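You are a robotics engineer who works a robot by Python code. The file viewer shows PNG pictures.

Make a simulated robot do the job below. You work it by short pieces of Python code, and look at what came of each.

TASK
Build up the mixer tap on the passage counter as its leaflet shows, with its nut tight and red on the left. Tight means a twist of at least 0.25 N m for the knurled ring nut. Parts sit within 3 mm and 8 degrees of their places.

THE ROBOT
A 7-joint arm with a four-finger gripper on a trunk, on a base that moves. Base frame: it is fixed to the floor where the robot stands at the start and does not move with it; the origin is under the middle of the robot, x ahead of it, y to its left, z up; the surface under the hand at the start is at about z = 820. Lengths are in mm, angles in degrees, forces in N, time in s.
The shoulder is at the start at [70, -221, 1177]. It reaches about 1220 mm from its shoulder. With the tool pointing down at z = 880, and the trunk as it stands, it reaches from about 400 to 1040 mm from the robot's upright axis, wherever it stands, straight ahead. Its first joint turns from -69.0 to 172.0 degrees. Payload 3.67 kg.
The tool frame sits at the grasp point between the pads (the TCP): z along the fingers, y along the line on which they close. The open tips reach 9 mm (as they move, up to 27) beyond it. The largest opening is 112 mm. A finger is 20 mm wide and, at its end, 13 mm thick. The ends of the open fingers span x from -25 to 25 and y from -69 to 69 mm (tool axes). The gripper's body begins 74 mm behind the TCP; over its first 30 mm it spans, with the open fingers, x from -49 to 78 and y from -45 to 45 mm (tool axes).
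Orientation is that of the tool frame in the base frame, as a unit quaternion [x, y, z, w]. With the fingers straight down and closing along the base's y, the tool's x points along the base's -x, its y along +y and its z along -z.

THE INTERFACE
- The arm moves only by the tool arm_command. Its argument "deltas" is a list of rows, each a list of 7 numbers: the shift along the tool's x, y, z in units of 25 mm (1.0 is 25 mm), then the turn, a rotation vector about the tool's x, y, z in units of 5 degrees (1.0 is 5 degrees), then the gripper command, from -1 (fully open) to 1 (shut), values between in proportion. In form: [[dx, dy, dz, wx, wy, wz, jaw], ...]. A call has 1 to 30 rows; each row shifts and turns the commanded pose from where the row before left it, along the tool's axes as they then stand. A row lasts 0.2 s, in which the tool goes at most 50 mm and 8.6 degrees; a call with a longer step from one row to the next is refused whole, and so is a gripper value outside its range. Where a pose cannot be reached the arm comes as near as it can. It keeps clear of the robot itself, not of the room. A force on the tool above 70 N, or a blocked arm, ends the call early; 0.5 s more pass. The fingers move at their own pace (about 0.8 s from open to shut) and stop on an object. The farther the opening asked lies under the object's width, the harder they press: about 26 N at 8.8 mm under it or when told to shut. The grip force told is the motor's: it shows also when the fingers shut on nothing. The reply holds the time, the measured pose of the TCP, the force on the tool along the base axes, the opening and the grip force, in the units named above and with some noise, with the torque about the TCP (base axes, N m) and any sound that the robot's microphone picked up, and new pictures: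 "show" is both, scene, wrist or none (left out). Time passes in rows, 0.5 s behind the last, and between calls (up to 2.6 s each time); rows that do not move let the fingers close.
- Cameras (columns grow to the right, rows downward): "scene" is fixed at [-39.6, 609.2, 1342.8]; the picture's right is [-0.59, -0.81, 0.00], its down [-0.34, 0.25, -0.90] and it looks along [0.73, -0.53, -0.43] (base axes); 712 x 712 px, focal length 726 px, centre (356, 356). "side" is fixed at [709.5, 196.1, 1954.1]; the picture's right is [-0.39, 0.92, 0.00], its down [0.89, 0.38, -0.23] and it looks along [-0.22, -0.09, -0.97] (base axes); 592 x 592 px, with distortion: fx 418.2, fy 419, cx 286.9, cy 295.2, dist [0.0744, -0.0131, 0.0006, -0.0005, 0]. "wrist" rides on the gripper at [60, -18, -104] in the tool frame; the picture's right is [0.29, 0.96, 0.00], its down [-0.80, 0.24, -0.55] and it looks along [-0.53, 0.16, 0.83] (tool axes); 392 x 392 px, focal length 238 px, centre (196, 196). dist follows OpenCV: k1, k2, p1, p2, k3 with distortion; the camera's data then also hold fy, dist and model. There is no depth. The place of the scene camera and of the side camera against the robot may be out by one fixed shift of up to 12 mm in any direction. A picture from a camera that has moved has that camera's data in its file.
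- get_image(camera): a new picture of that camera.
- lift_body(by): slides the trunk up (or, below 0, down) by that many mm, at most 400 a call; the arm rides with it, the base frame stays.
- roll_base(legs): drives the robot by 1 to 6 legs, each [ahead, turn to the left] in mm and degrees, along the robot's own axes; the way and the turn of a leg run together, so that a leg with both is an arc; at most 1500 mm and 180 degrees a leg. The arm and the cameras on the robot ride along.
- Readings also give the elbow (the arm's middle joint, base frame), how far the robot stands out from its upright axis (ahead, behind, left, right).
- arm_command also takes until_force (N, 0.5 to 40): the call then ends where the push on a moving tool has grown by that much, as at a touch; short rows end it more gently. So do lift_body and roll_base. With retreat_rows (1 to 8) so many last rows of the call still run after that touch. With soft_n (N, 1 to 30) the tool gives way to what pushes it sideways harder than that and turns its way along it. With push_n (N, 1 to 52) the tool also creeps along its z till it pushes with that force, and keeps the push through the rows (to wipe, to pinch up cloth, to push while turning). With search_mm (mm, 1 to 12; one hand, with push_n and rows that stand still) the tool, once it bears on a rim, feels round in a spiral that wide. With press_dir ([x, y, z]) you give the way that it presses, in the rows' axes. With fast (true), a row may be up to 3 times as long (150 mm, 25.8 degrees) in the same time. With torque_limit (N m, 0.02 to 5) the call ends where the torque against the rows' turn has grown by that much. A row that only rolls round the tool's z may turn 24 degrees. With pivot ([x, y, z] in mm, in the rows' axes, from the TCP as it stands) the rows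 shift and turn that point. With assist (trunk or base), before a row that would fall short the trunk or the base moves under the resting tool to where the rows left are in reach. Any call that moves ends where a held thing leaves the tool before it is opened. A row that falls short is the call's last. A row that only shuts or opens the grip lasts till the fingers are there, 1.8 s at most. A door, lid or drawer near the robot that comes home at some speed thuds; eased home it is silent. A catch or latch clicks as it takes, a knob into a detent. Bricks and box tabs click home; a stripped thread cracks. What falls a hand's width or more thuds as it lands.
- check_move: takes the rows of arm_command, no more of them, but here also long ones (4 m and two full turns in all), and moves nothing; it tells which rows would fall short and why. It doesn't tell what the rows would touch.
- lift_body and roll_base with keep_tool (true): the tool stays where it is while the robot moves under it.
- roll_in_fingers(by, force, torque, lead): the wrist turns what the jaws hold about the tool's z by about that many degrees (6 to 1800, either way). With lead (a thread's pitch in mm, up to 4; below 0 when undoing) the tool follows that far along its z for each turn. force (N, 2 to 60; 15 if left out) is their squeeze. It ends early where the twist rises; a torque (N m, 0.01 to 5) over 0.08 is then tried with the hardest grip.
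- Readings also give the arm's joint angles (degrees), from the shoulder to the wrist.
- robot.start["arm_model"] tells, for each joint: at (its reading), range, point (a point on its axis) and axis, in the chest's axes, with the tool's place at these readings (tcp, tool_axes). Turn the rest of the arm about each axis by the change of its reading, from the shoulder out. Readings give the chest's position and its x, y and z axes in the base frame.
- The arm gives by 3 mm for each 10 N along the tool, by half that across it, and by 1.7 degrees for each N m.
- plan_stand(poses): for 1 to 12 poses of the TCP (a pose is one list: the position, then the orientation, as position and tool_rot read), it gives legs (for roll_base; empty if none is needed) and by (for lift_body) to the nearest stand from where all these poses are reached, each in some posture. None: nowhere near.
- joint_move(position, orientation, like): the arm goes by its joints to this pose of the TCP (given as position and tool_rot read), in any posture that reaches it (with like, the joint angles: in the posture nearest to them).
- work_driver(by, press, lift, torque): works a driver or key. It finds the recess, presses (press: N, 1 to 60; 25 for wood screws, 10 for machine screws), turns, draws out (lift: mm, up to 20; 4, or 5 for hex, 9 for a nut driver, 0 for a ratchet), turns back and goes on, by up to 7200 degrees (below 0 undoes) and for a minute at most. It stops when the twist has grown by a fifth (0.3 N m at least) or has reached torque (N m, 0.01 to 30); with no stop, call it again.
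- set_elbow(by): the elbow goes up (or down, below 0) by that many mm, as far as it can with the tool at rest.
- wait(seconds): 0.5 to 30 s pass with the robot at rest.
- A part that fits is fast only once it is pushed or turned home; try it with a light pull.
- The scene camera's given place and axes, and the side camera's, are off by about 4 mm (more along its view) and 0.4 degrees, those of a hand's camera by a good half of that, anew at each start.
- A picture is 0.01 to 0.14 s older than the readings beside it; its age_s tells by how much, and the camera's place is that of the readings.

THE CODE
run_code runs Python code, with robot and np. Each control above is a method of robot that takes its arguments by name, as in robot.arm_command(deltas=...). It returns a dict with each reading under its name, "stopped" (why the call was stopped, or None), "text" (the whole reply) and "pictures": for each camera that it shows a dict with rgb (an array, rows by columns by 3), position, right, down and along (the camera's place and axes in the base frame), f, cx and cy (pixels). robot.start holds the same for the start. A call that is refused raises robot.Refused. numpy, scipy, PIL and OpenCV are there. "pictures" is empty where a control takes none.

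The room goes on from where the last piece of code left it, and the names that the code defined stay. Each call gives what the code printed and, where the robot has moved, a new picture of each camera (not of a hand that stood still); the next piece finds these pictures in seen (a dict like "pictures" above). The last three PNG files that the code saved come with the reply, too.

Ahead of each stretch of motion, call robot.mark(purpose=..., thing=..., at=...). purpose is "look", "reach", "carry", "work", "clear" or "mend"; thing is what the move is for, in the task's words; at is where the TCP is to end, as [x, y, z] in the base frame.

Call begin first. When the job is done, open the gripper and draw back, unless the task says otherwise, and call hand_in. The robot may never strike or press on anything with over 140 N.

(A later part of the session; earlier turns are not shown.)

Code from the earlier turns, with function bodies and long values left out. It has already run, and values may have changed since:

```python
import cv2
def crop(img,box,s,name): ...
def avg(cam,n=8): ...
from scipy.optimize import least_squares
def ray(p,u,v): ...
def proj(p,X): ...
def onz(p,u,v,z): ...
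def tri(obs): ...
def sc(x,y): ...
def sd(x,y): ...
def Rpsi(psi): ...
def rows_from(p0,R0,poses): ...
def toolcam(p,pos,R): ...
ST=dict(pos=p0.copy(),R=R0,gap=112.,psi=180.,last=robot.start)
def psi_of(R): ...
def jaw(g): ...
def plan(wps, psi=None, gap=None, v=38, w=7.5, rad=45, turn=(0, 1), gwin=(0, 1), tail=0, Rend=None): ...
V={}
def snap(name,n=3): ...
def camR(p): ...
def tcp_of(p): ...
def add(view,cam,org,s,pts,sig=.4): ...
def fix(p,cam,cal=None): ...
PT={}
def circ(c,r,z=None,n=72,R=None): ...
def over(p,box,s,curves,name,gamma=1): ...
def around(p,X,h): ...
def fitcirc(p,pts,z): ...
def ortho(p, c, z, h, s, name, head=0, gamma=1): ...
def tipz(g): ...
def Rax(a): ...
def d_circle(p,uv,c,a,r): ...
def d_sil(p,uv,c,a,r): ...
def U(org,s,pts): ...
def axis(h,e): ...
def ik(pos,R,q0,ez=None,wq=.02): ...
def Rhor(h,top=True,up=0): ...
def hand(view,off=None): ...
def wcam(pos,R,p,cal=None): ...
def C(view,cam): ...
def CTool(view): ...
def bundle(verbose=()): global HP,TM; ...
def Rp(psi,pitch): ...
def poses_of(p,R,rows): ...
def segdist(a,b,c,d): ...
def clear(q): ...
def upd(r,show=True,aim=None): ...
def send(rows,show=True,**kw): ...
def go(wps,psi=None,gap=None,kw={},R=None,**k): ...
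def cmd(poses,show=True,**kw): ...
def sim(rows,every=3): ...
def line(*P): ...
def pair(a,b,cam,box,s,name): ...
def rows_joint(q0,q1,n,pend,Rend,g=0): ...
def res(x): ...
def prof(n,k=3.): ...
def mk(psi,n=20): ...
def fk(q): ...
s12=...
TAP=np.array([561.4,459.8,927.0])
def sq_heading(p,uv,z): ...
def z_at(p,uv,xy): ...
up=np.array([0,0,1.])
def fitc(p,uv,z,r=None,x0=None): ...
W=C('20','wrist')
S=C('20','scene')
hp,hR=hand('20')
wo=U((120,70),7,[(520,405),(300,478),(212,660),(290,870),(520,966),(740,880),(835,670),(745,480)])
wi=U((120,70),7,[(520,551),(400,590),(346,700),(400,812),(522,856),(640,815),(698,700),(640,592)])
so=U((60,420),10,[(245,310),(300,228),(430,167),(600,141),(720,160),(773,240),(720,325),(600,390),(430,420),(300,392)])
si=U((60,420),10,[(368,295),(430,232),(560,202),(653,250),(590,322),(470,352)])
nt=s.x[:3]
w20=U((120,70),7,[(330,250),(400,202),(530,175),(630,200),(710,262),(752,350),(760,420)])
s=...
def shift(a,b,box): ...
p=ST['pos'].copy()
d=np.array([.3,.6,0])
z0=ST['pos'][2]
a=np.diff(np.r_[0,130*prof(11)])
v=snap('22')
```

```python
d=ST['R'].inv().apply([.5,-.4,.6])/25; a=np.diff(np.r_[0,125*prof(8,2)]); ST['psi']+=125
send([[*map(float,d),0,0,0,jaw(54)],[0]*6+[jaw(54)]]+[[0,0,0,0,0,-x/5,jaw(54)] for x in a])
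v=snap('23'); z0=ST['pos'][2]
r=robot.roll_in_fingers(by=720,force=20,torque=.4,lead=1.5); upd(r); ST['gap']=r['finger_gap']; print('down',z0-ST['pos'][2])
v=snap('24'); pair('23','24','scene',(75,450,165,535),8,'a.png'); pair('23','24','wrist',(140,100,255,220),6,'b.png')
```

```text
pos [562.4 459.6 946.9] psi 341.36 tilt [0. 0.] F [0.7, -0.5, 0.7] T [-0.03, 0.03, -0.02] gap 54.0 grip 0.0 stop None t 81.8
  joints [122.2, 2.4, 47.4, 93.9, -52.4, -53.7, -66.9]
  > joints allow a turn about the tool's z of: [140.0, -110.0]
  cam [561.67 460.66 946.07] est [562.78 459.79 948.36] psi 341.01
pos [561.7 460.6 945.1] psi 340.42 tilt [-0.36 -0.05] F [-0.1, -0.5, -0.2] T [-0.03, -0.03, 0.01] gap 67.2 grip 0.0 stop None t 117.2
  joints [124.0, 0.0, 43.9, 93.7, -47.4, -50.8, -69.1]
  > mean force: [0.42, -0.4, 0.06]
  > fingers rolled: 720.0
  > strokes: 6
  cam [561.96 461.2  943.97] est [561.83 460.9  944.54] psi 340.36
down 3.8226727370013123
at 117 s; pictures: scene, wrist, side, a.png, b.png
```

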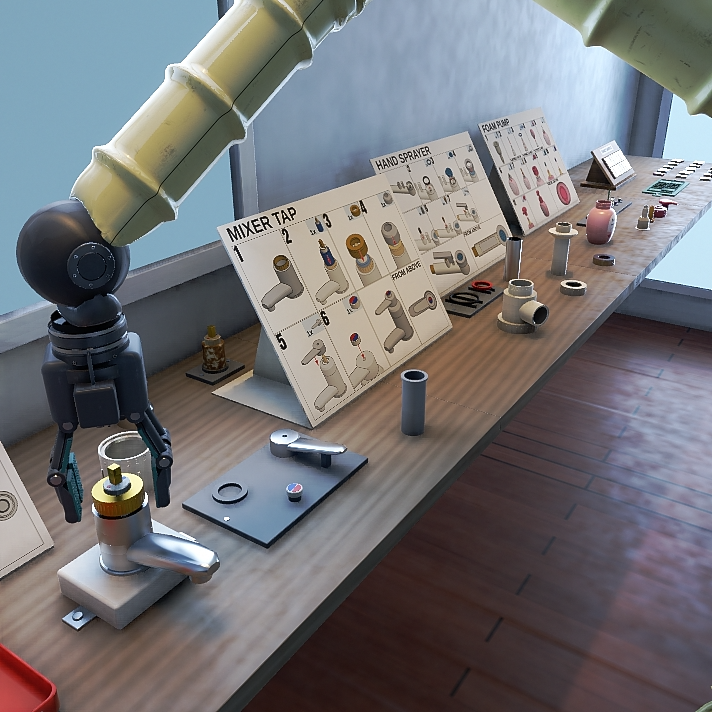

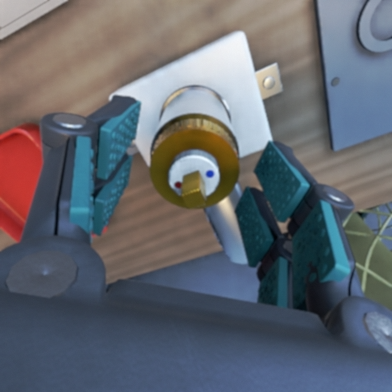

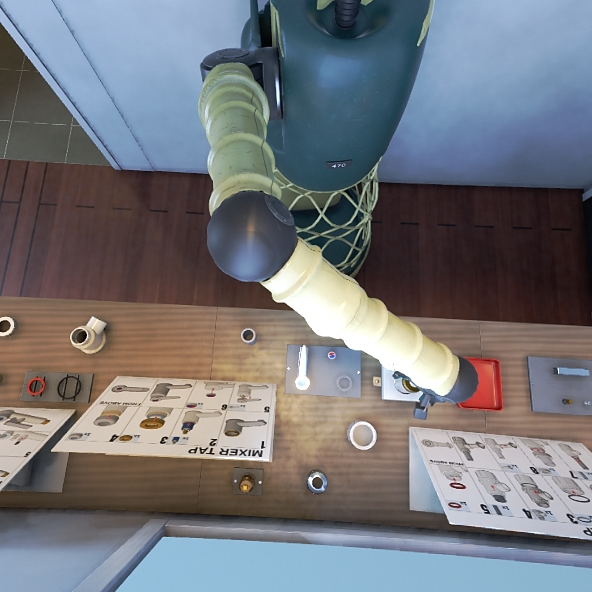

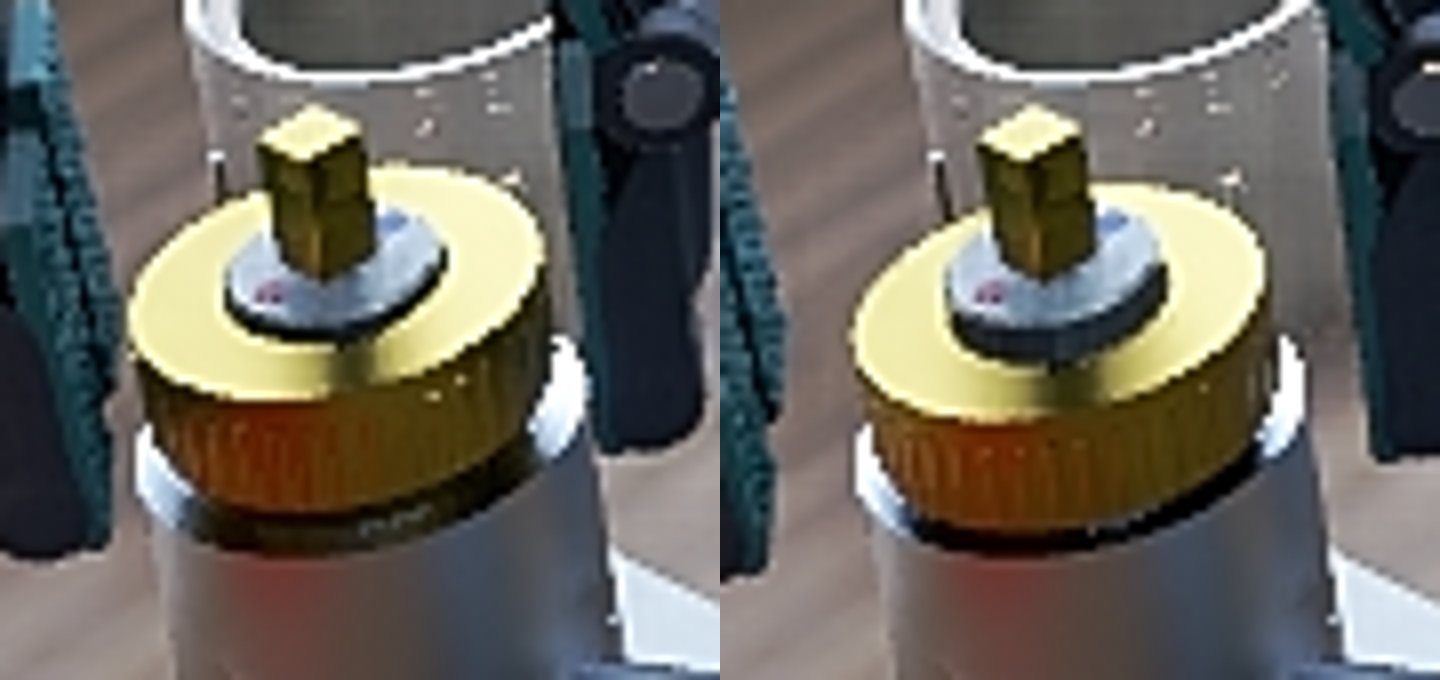

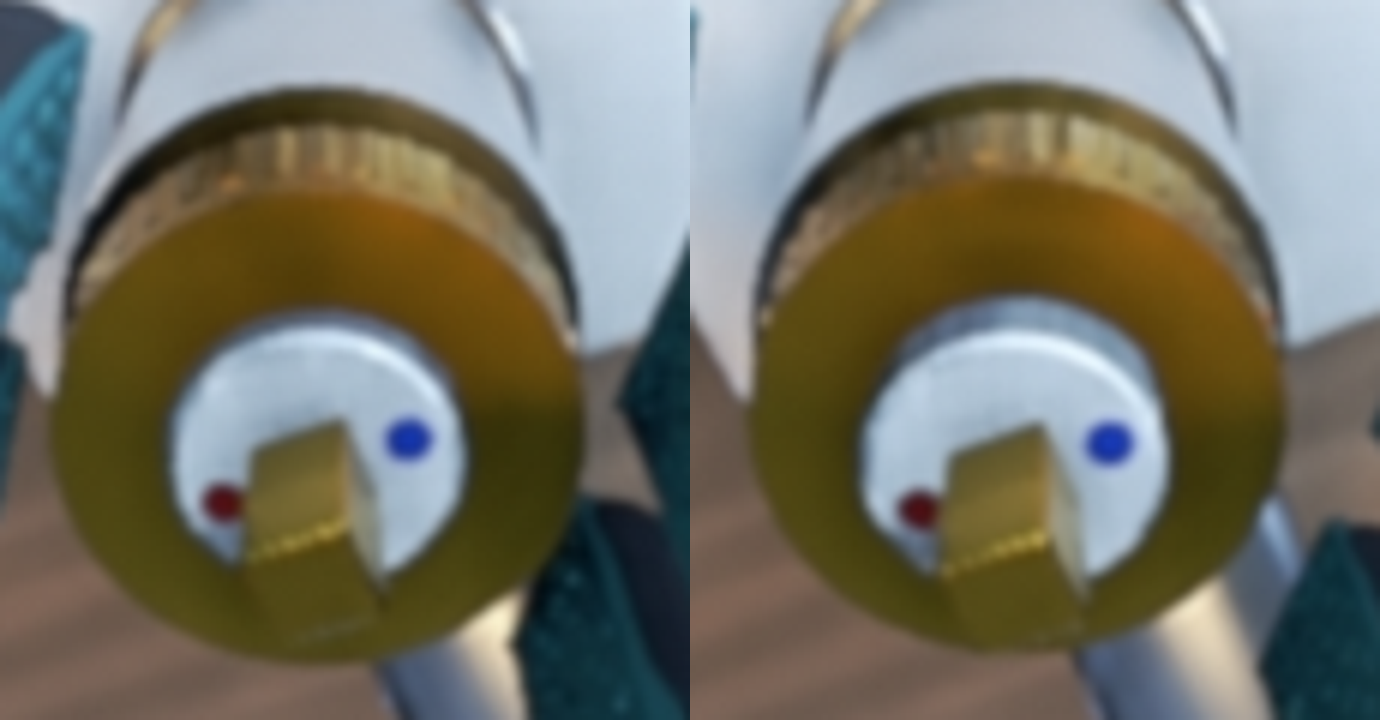

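```python
d=ST['R'].inv().apply([0,-.3,2.6])/25
send([[*map(float,d),0,0,0,jaw(56)]],show=False); z0=ST['pos'][2]
r=robot.roll_in_fingers(by=1080,force=20,torque=.4,lead=1.5); upd(r); ST['gap']=r['finger_gap']; print('down',z0-ST['pos'][2])
v=snap('25'); pair('24','25','scene',(75,450,165,535),8,'a.png'); pair('24','25','wrist',(140,100,255,220),6,'b.png')
```

```text
pos [562.9 460.2 945.4] psi 330.93 tilt [-0.8   0.56] F [-1.0, -0.3, 1.1] T [0.04, -0.03, 0.0] gap 67.2 grip 0.1 stop the twist at the wrist rose to the torque asked for t 135.7
  joints [120.8, 3.5, 48.6, 93.9, -53.6, -54.0, -56.1]
  > mean force: [-0.51, 0.1, -0.04]
  > fingers rolled: 233.0
  > strokes: 4
  > stopped: the twist at the wrist rose to the torque asked for
  cam [563.91 460.1  945.41] est [563.4  460.15 945.41] psi 330.90
down 1.4462107949374285
at 136 s; pictures: scene, wrist, side, a.png, b.png
```

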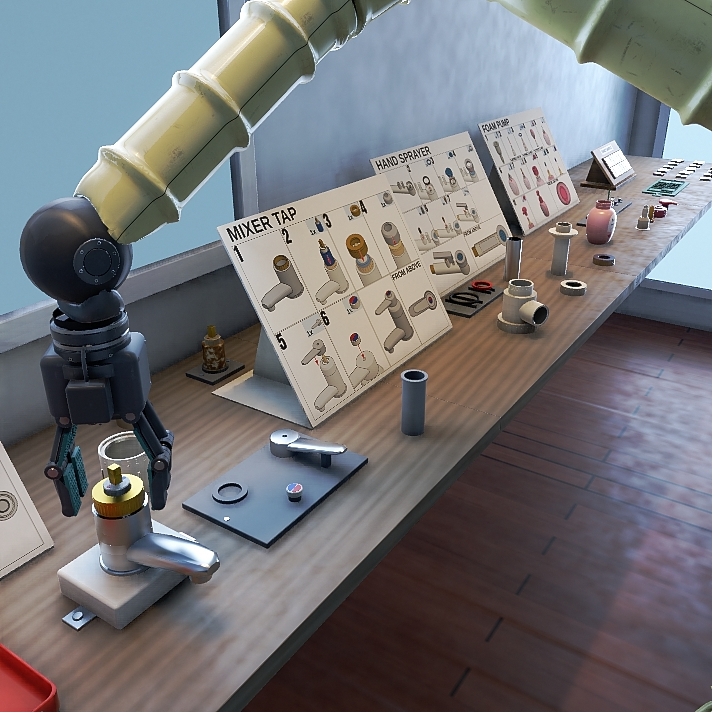

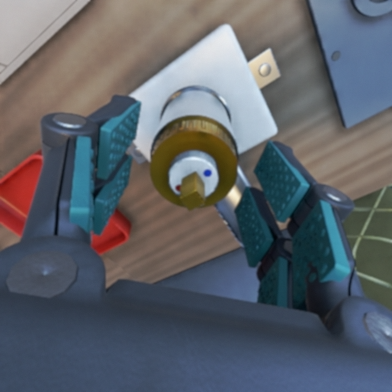

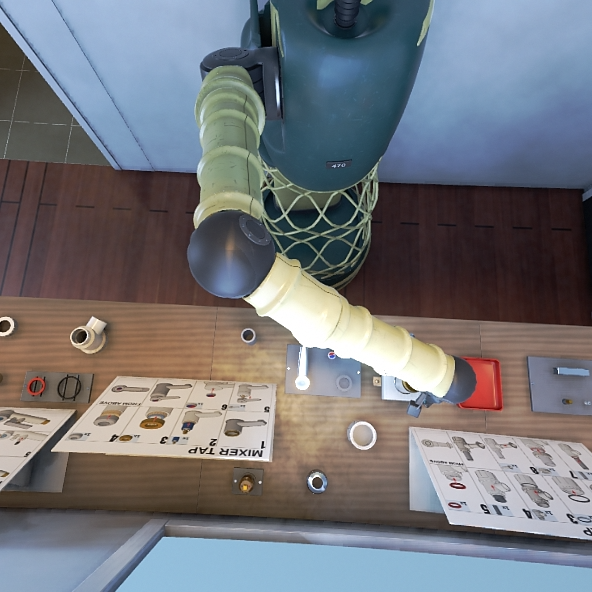

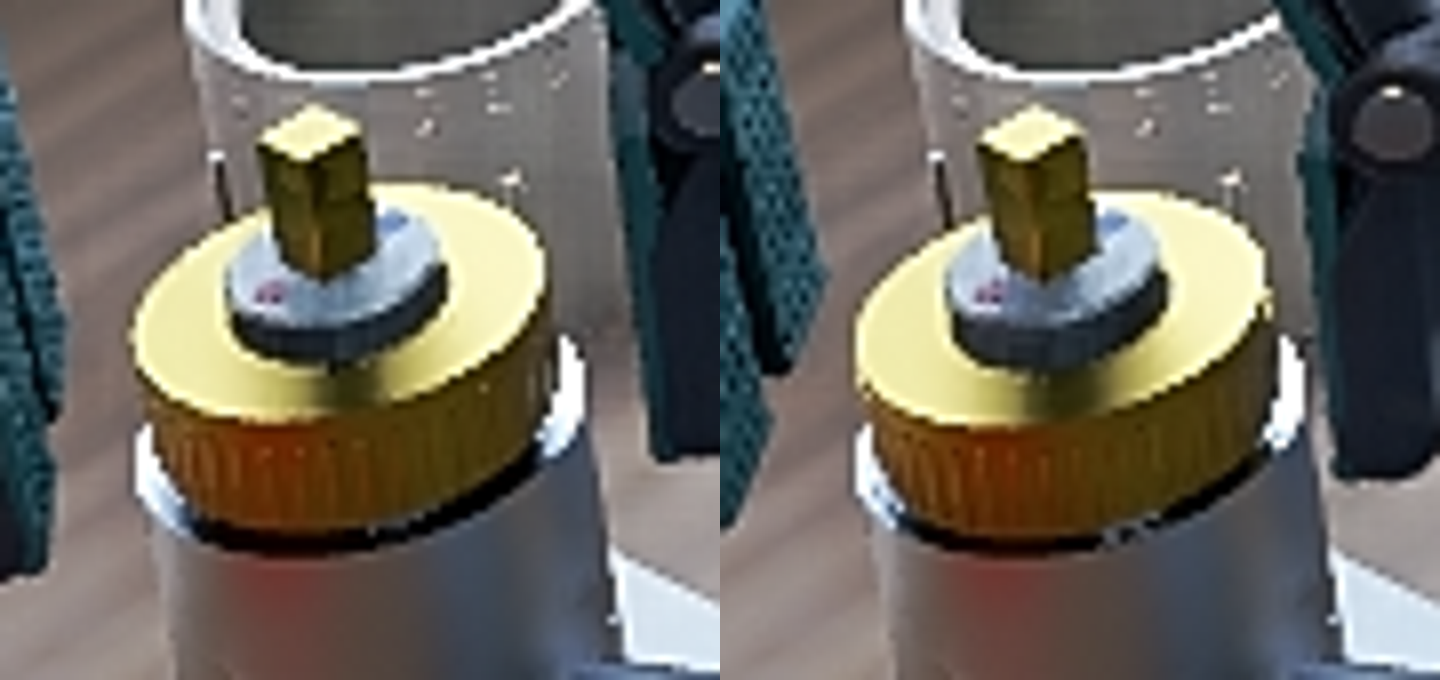

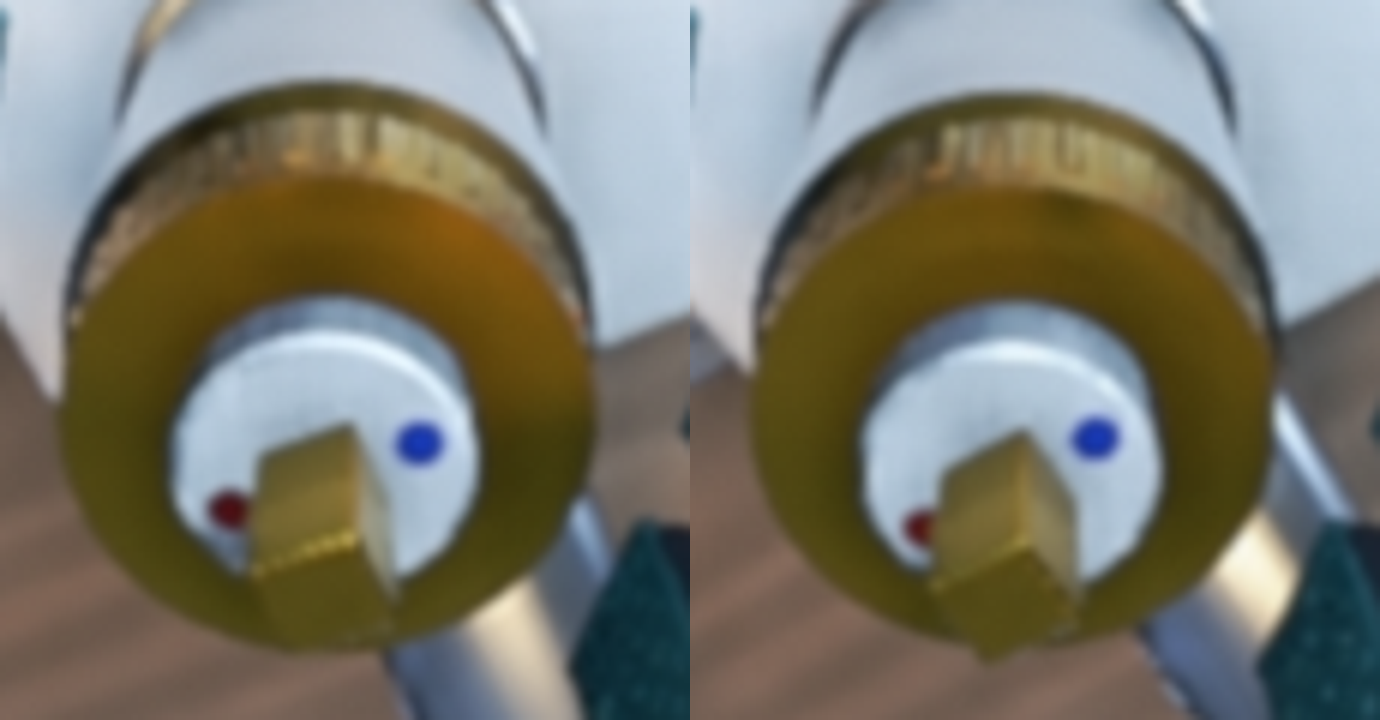

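```python
S=C('25','scene');T_=C('0','side'); n20=axis(20.2,0)
so=U((75-90,450),8,[(853,345),(890,270),(960,218),(1140,193),(1230,215),(1272,280),(1230,350),(1140,405),(1020,430),(900,405)])
s=least_squares(lambda x:[d_circle(S,u,np.array([561.7+x[2]*.24,459.9+x[2]*.97,x[0]]),up,x[1]) for u in so],[935,23.7,0]); print('nut top',s.x); NUTZ=s.x[0]
print('dome',PT['dome'],PT['dome']@n20,'back edge',onz(T_,100,511,823)@n20,onz(S,60,415,823)@n20)
print('sill corner',tri([(S,262,292),(T_,165,521)]), 'wall line side',[onz(T_,320,528,z)@n20 for z in (900,950,1000)])
D=PT['dome']
args=dict(wps=[[562.5,460,1020],[800,370,975],[D[0],D[1],945],[D[0],D[1],895]],psi=250,gap=68,v=36,turn=(.12,.9),rad=40)
rows,_,_=plan(**args); q=sim(rows,2); q,_=ik([D[0],D[1],849],Rpsi(250),q); print(q,clear(q))
crop(V['25']['scene']['rgb'],(0,220,300,460),4,'a.png')
```

```text
nut top [934.21  24.14  -0.23]
dome [871.23 340.89 847.96] 935.3506725574437 back edge 1023.3943983736418 1035.9153810523685
sill corner (array([1069.63,   33.57,  886.66]), [9.71, 9.71]) wall line side [np.float64(1018.0040551240351), np.float64(1004.3887798726606), np.float64(990.7735046212862)]
[563. 460. 966.] [122.   4.  50.  94. -53. -56. -57.] 0.0 [ 570.   45. 1435.] leaflet 341 pipe 425
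[ 582.  452. 1014.] [125.   6.  50.  93. -50. -59. -54.] 0.0 [ 565.   24. 1458.] leaflet 333 pipe 425
[ 640.  430. 1005.] [125.   7.  46.  90. -48. -59. -46.] 0.0 [ 574.   10. 1454.] leaflet 282 pipe 401
[698. 409. 994.] [124.   9.  42.  86. -45. -58. -38.] 0.0 [ 584.    0. 1445.] leaflet 237 pipe 385
[756. 387. 983.] [123.  10.  38.  82. -43. -58. -30.] 0.0 [ 594.   -5. 1433.] leaflet 194 pipe 379
[813. 365. 969.] [121.  10.  34.  76. -40. -59. -22.] 0.0 [ 605.   -7. 1415.] leaflet 157 pipe 382
[864. 344. 940.] [117.  10.  31.  70. -38. -59. -13.] 0.0 [ 617.   -3. 1387.] leaflet 138 pipe 391
[871. 341. 900.] [115.  10.  30.  69. -38. -57. -13.] 0.0 [ 625.    4. 1362.] leaflet 109 pipe 392
[871. 341. 895.] [114.  10.  30.  69. -39. -56. -13.] 0.0 [ 626.    5. 1359.] leaflet 106 pipe 392
[110.91   9.2   29.54  67.64 -39.23 -53.72 -12.85] leaflet 77 pipe 366
at 136 s; pictures: a.png
```

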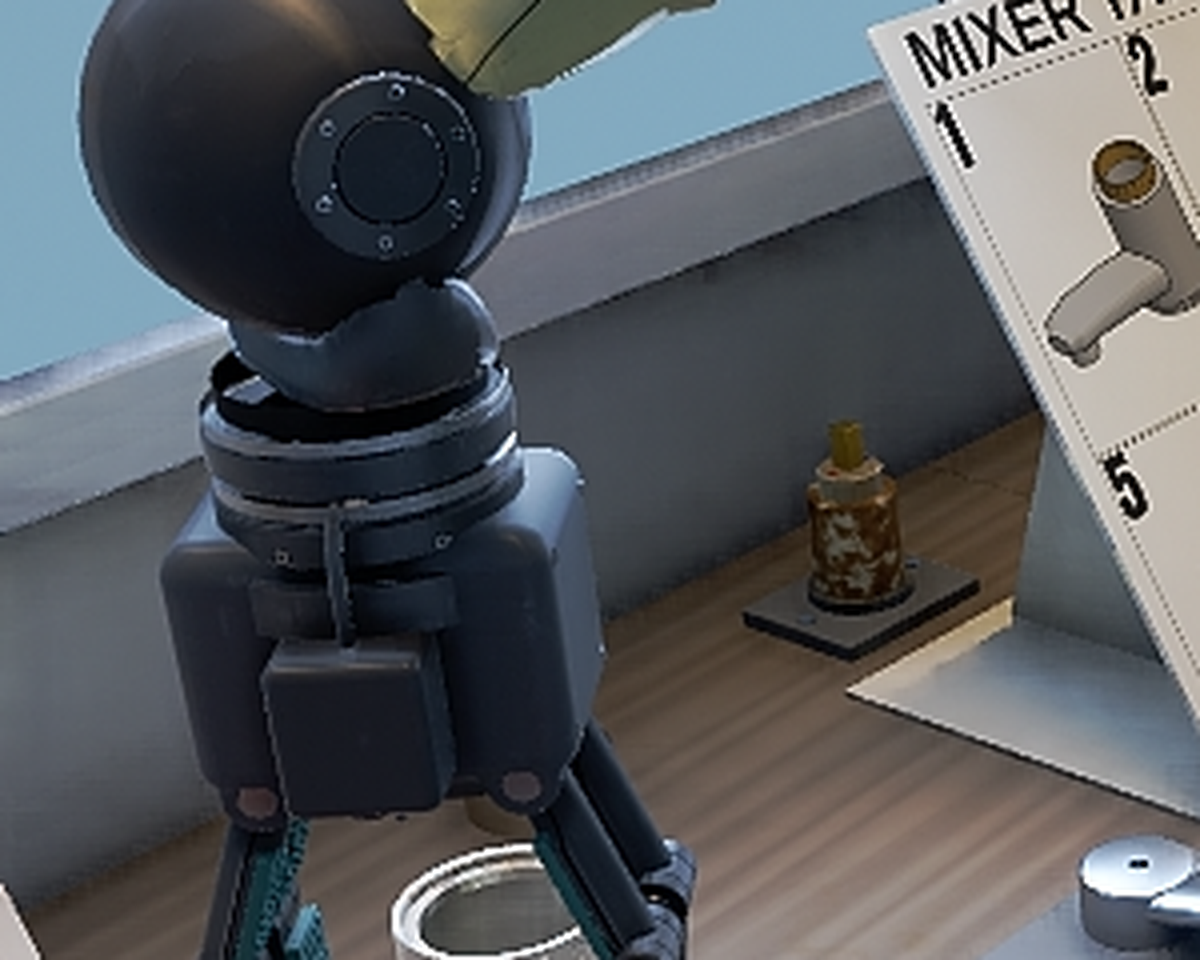

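```python
args['psi']=225; args['turn']=(.1,.95)
rows,_,_=plan(**args); q=sim(rows,5); q,_=ik([D[0],D[1],851],Rpsi(225),q); print(q,clear(q))
c=robot.check_move(deltas=rows+[[0,0,1.8,0,0,0,0]])['text']; print(c); assert c.startswith('every')
robot.mark(purpose='reach',thing='chrome dome cap',at=[float(D[0]),float(D[1]),851])
go(**args)
v=snap('26'); crop(v['wrist']['rgb'],(125,70,265,210),8,'a.png'); crop(v['scene']['rgb'],(85,335,185,445),10,'b.png')
```

```text
[ 594.  448. 1014.] [126.   6.  49.  92. -48. -59. -49.] 0.0 [ 563.   23. 1462.] leaflet 323 pipe 420
[713. 403. 992.] [125.   8.  39.  85. -42. -57. -27.] 0.0 [ 578.    6. 1450.] leaflet 226 pipe 383
[830. 358. 962.] [121.   8.  30.  74. -35. -57.  -5.] 0.0 [ 598.    6. 1417.] leaflet 149 pipe 385
[871. 341. 895.] [116.   7.  25.  69. -32. -54.   9.] 0.0 [ 614.   24. 1371.] leaflet 110 pipe 392
[112.47   6.5   24.52  67.7  -32.48 -51.88   8.77] leaflet 84 pipe 373
every row is in reach
20 rows; aim [871.23 340.89 895.  ] 225
pos [870.5 340.4 896.4] psi 224.67 tilt [0.17 0.19] F [-0.1, 0.8, 0.7] T [-0.04, 0.02, 0.01] gap 67.2 grip 0.1 stop None t 140.2
  joints [115.6, 7.0, 24.7, 69.1, -31.8, -53.5, 8.7]
  > joints allow a turn about the tool's z of: [200.0, -190.0]
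  cam [870.75 339.53 895.27] est [870.99 340.52 895.33] psi 224.89
at 140 s; pictures: scene, wrist, side, a.png, b.png
```

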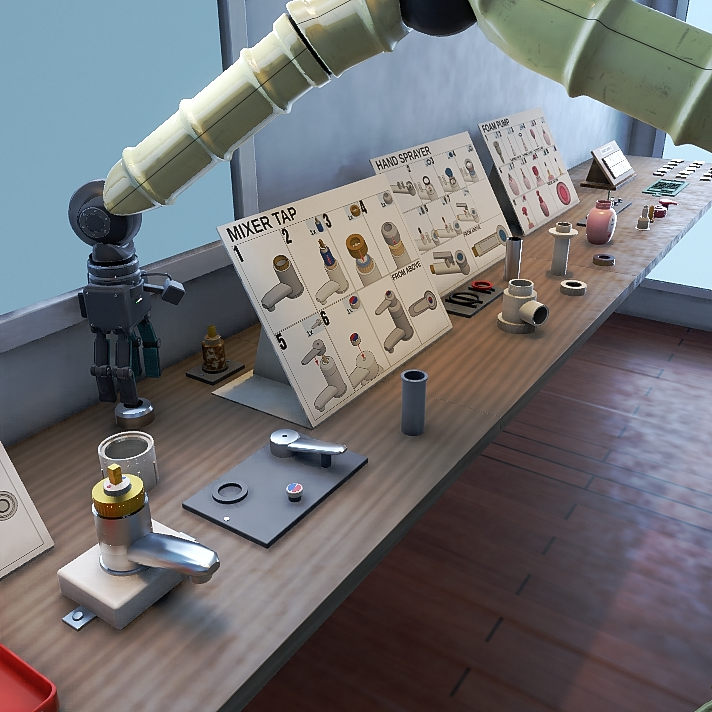

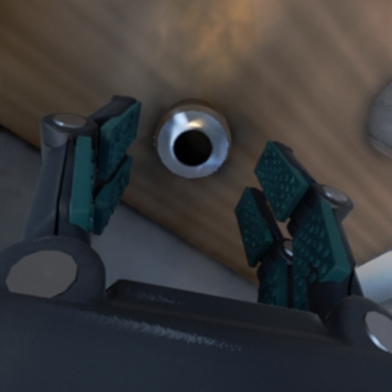

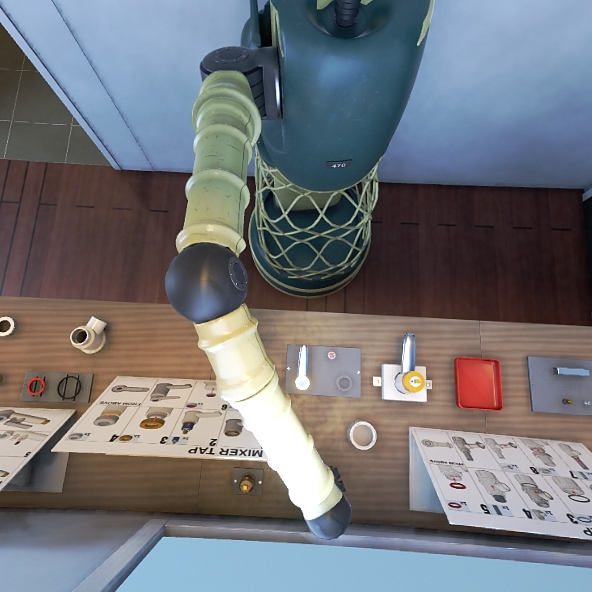

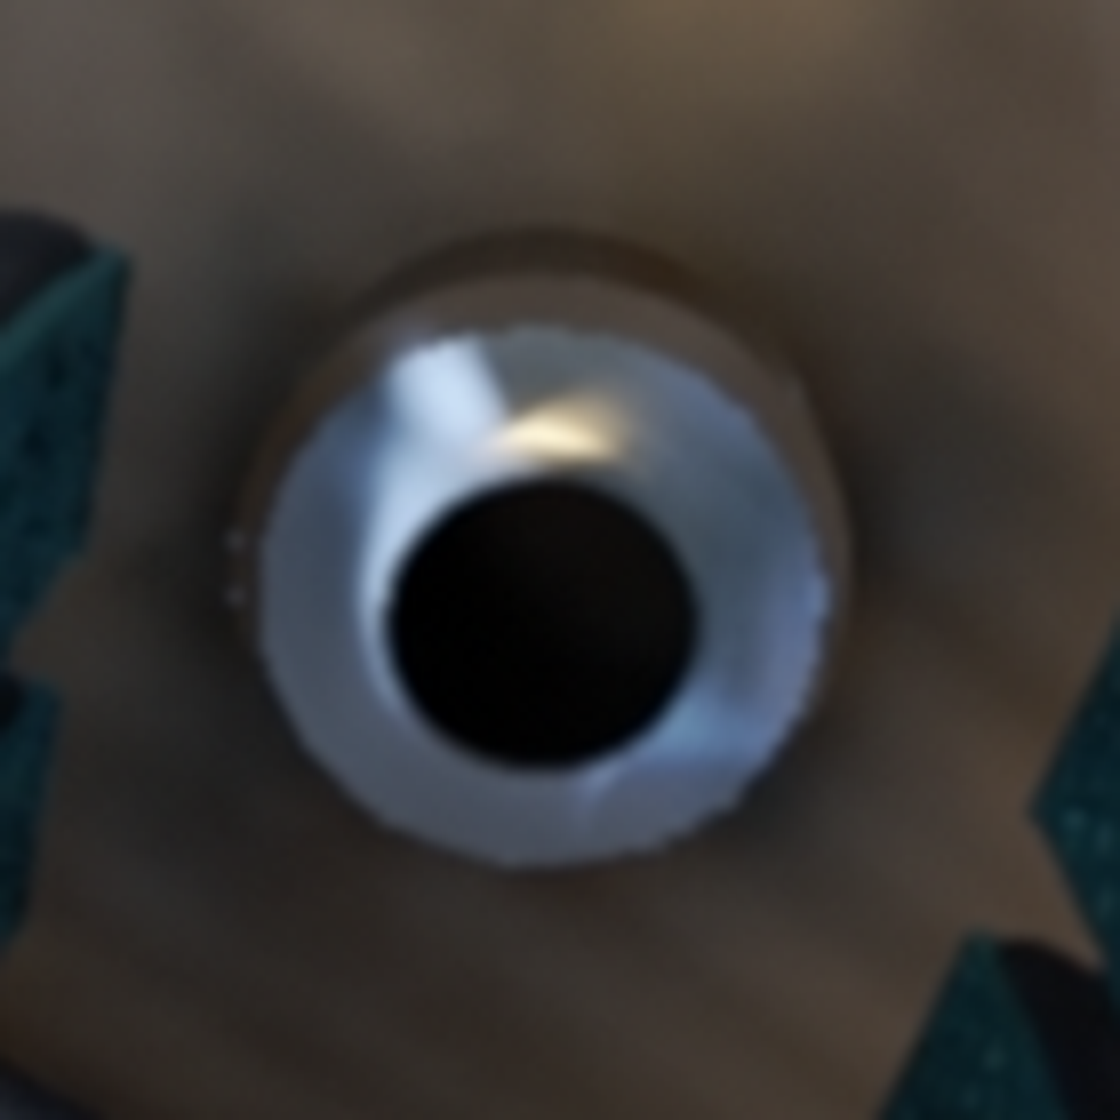

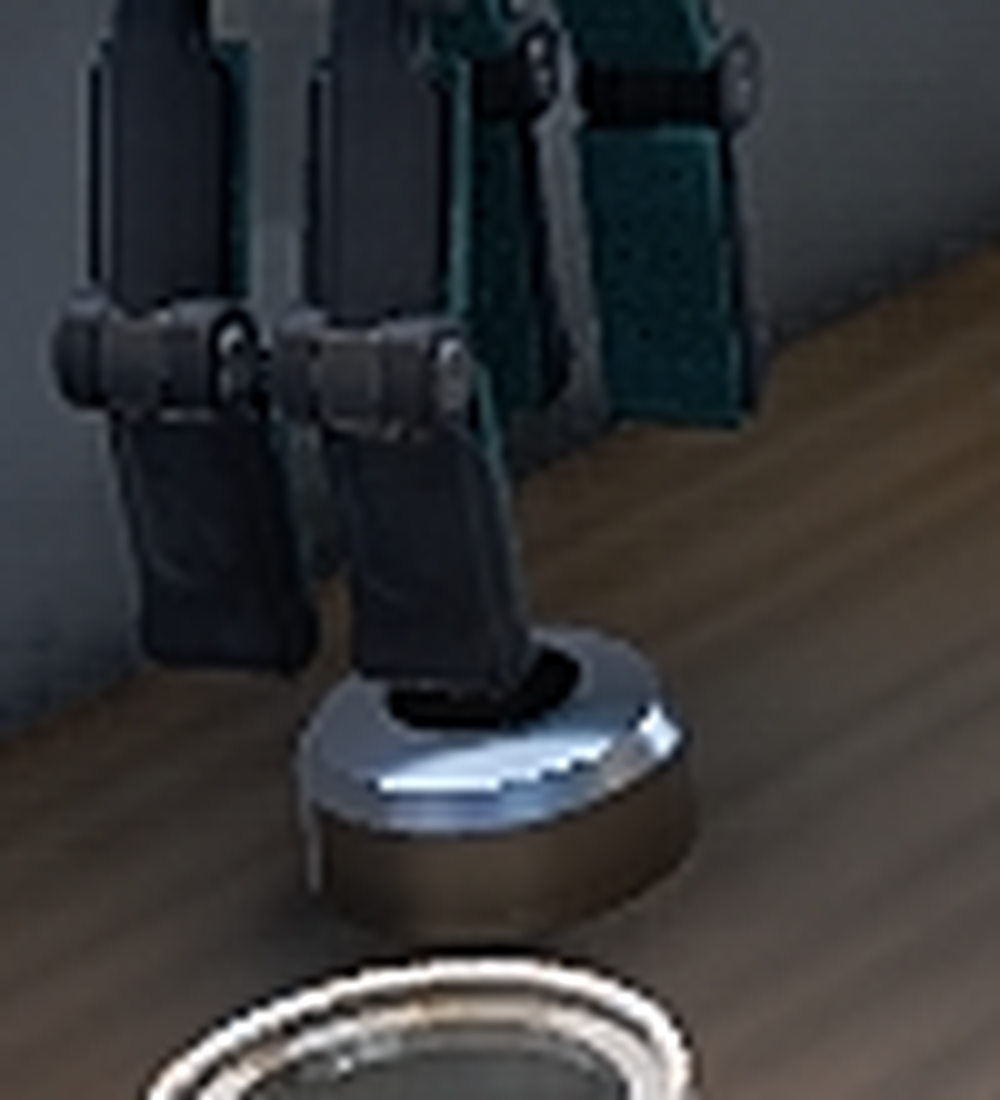

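```python
add('26','wrist',(125,70),8,dict(dome=(543,631)),.3)
add('26','scene',(85,335),10,{('tip',2,-1):(733,428),('tip',1,-1):(608,419),('kn',1,-1):(742,78),('kn',1,1):(453,378)},.5)
bundle(('dome',))
W=C('26','wrist');S=C('0','scene')
wi=U((125,70),8,[(545,476),(430,520),(386,625),(430,728),(543,772),(655,730),(699,625),(655,520)]); wo=U((125,70),8,[(545,272),(400,310),(236,500),(700,315),(805,410),(853,560)]); wbm=U((125,70),8,[(545,228),(440,248),(660,250)])
si=U((80,385),8,[(348,162),(385,124),(455,111),(505,135),(470,170),(400,186)]); so=U((80,385),8,[(290,245),(380,268),(480,258),(570,215),(592,185)]); sbm=U((80,385),8,[(300,320),(400,350),(500,335),(590,290)])
s=least_squares(lambda x:[*[d_circle(W,u,x[:3],up,x[3]) for u in wi],*[d_circle(W,u,x[:3]-up*x[6],up,x[4]) for u in wo],*[d_circle(S,u,x[:3],up,x[3]) for u in si],*[d_circle(S,u,x[:3]-up*x[6],up,x[4]) for u in so],*[d_circle(S,u,x[:3]-up*x[5],up,x[4]) for u in sbm],*[d_circle(W,u,x[:3]-up*x[5],up,x[4]) for u in wbm]],[*PT['dome'],13,26,25,8]); print(s.x,np.std(s.fun)); DOME=s.x
print(hand('26')[0],ST['pos'])
```

```text
rms 0.73 {'scene': array([-0.14, -4.48, -0.93, -0.29, -0.48,  0.16]), 'side': array([-8.7 , -7.83, -7.29, -0.53,  0.19,  0.07]), 'wrist': array([0.87, 1.09, 4.85, 0.03, 0.01, 0.17])}
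hand [  5.36  24.54   0.58  45.14  25.64  13.36  48.88  25.97  28.44 -79.86  24.53  55.15]
{'0': array([ 0.24, -0.11, -0.59]), '1': array([0.29, 0.41, 0.3 ]), '11': array([ 1.11, -0.06, -0.58]), '12': array([0.28, 0.38, 0.39]), '18': array([-0.29, -0.02,  0.55]), '2': array([-0.13, -1.  ,  0.64]), '20': array([ 0.64, -1.02, -0.82]), '26': array([-0.29,  0.29, -0.46]), '3': array([-0.69, -0.93, -0.22]), '5': array([-1.02,  0.94,  0.43]), '6': array([-0.31,  0.38,  0.03]), '9': array([0.2 , 0.61, 0.13])}
dome [872.2  340.83 847.96] [0.77 0.6  1.05]
big [(('0', 'wrist', ('top', 1, 1)), array([-2.8,  1.3])), (('1', 'wrist', ('top', 1, 1)), array([-3.3, -0.9])), (('1', 'wrist', ('top', -2, 1)), array([-3.2,  0.1])), (('1', 'wrist', ('kn', 1, 1)), array([ 0.8, -4.3])), (('2', 'wrist', ('top', -2, 1)), array([-3. ,  0.4])), (('20', 'wrist', 'c2'), array([ 2.8, -0.1]))]
[872.5  341.24 847.37  13.02  26.57  25.19   8.82] 0.3042535537396502
[870.46 339.82 894.81] [870.99 340.52 895.33]
at 140 s; pictures: none, as the robot has not moved
```

```python
ST['pos']=hand('26')[0]+[0,0,.2]; t=np.array([872.4,341.1,849.0]); p=ST['pos'].copy()
cmd([(p+(t-p)*[min(1,2*s),min(1,2*s),s],225,68 if s<.5 else 62) for s in prof(8)]+[(t,225,62),(t,225,0),(t,225,0),(t,225,0)])
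v=snap('27'); crop(v['wrist']['rgb'],(115,80,275,240),7,'a.png')
```

```text
pos [870.8 340.8 849.9] psi 225.03 tilt [0.17 0.19] F [0.1, -0.7, 0.7] T [0.0, 0.04, 0.05] gap 51.9 grip 25.8 stop None t 142.8
  joints [112.2, 6.2, 23.9, 67.5, -31.7, -51.2, 8.4]
  > mean force: [0.05, 0.3, 0.12]
  > joints allow a turn about the tool's z of: [200.0, -190.0]
  cam [869.98 340.87 849.91] est [871.6  340.99 849.36] psi 224.97
at 143 s; pictures: scene, wrist, side, a.png
```

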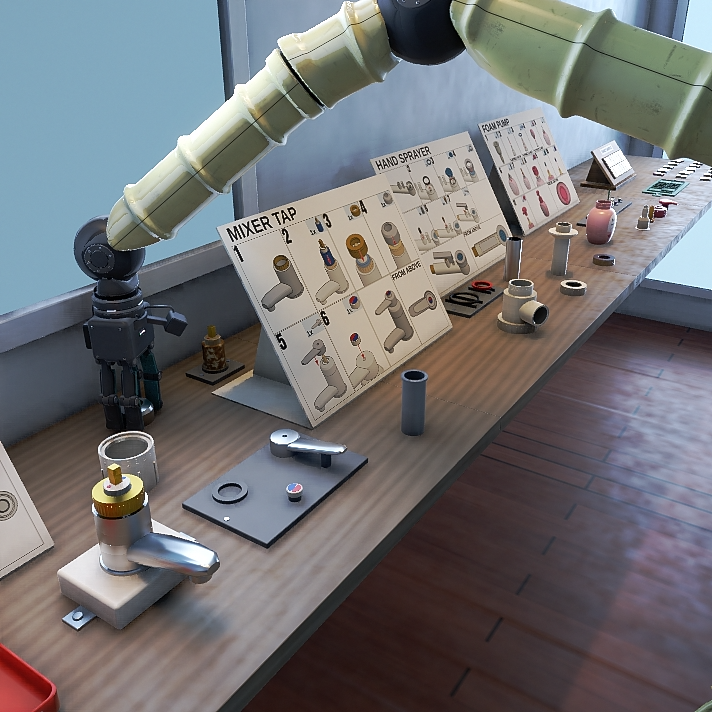

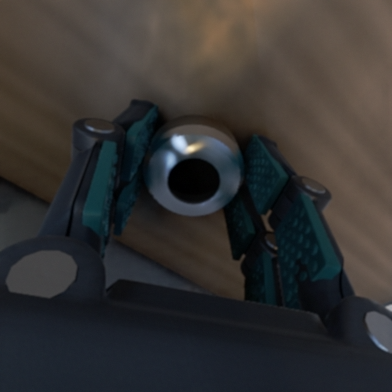

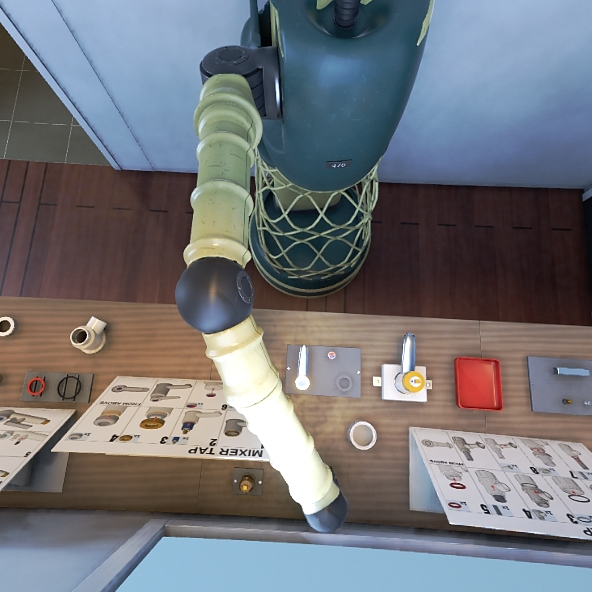

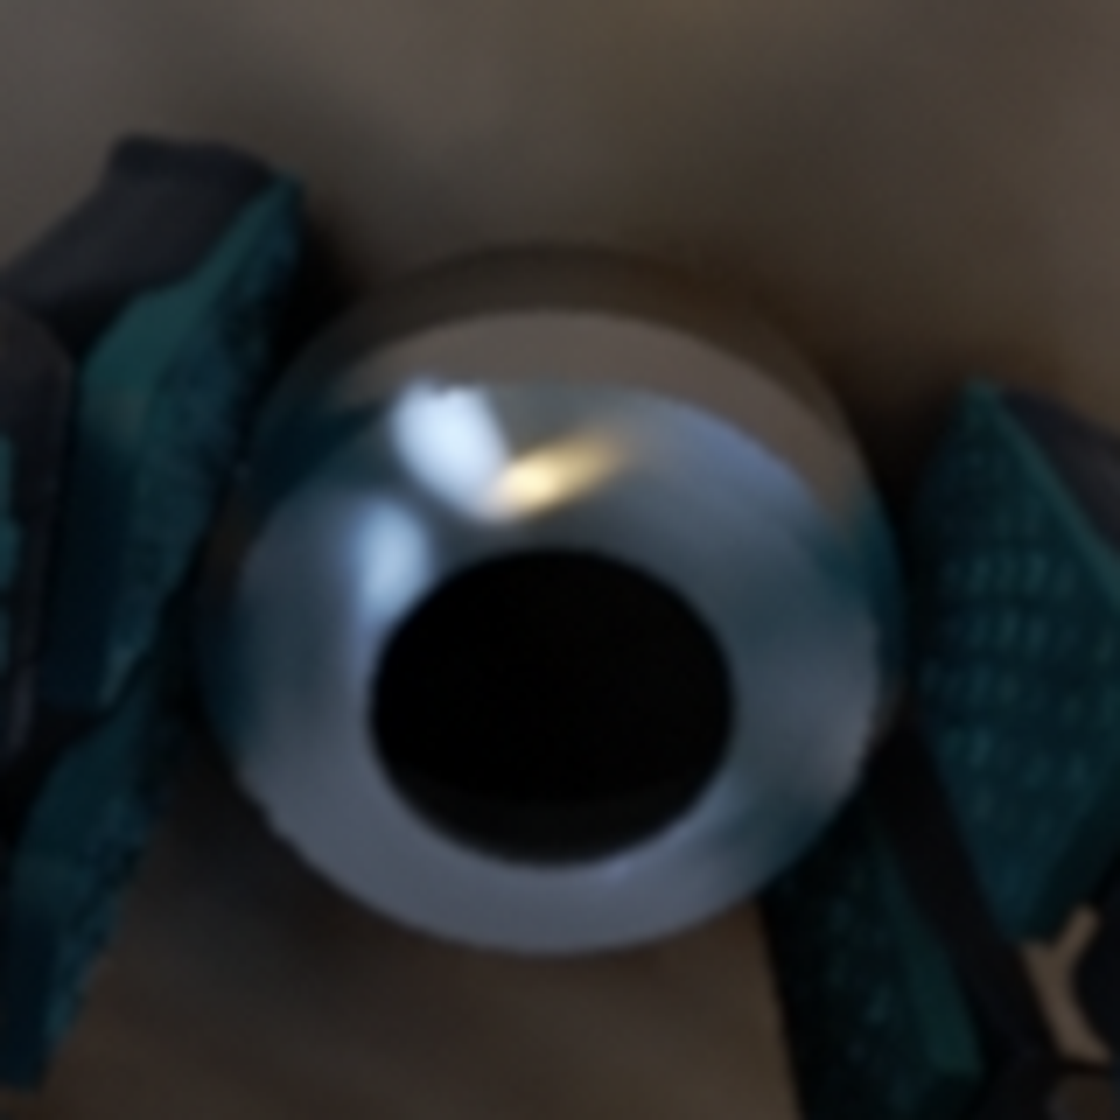

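```python
TAP=np.array([561.8,459.8,927.0])
robot.mark(purpose='carry',thing='chrome dome cap over the nut',at=[561.8,459.8,944])
args=dict(wps=[[871,341.5,950],[TAP[0]+45,TAP[1]-17,1010],[TAP[0],TAP[1],1012],[TAP[0],TAP[1],993]],psi=346,v=32,turn=(.08,.97),rad=50)
rows,_,_=plan(**args); sim(rows,4); c=robot.check_move(deltas=rows)['text']; print(c); assert c.startswith('every')
go(**args)
v=snap('28'); crop(v['wrist']['rgb'],(115,70,275,230),7,'a.png'); crop(v['scene']['rgb'],(60,420,170,530),10,'b.png')
```

```text
[871. 341. 907.] [116.   7.  26.  69. -33. -55.   2.] 0.0 [ 613.   19. 1377.] leaflet 118 pipe 392
[813. 364. 963.] [121.   9.  32.  76. -38. -57. -18.] 0.0 [ 599.    1. 1419.] leaflet 157 pipe 381
[729. 396. 982.] [124.   9.  39.  84. -44. -57. -36.] 0.0 [ 587.    1. 1440.] leaflet 214 pipe 378
[ 645.  428. 1001.] [125.   8.  46.  90. -49. -59. -53.] 0.0 [ 577.    9. 1450.] leaflet 278 pipe 398
[ 564.  459. 1008.] [124.   6.  53.  94. -53. -60. -71.] 0.0 [ 569.   30. 1448.] leaflet 348 pipe 431
[562. 460. 993.] [123.   5.  52.  94. -54. -59. -71.] 0.0 [ 571.   35. 1441.] leaflet 348 pipe 429
every row is in reach
22 rows; aim [561.8 459.8 993. ] 346
pos [561.4 460.1 993. ] psi 346.11 tilt [0.01 0.11] F [-0.3, -0.7, 0.6] T [0.0, -0.01, -0.01] gap 51.9 grip 25.4 stop None t 147.5
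  joints [122.8, 5.0, 51.9, 93.8, -53.9, -58.9, -70.7]
  > joints allow a turn about the tool's z of: [150.0, -110.0]
  cam [561.93 459.79 992.03] est [561.75 459.86 992.81] psi 346.00
at 148 s; pictures: scene, wrist, side, a.png, b.png
```

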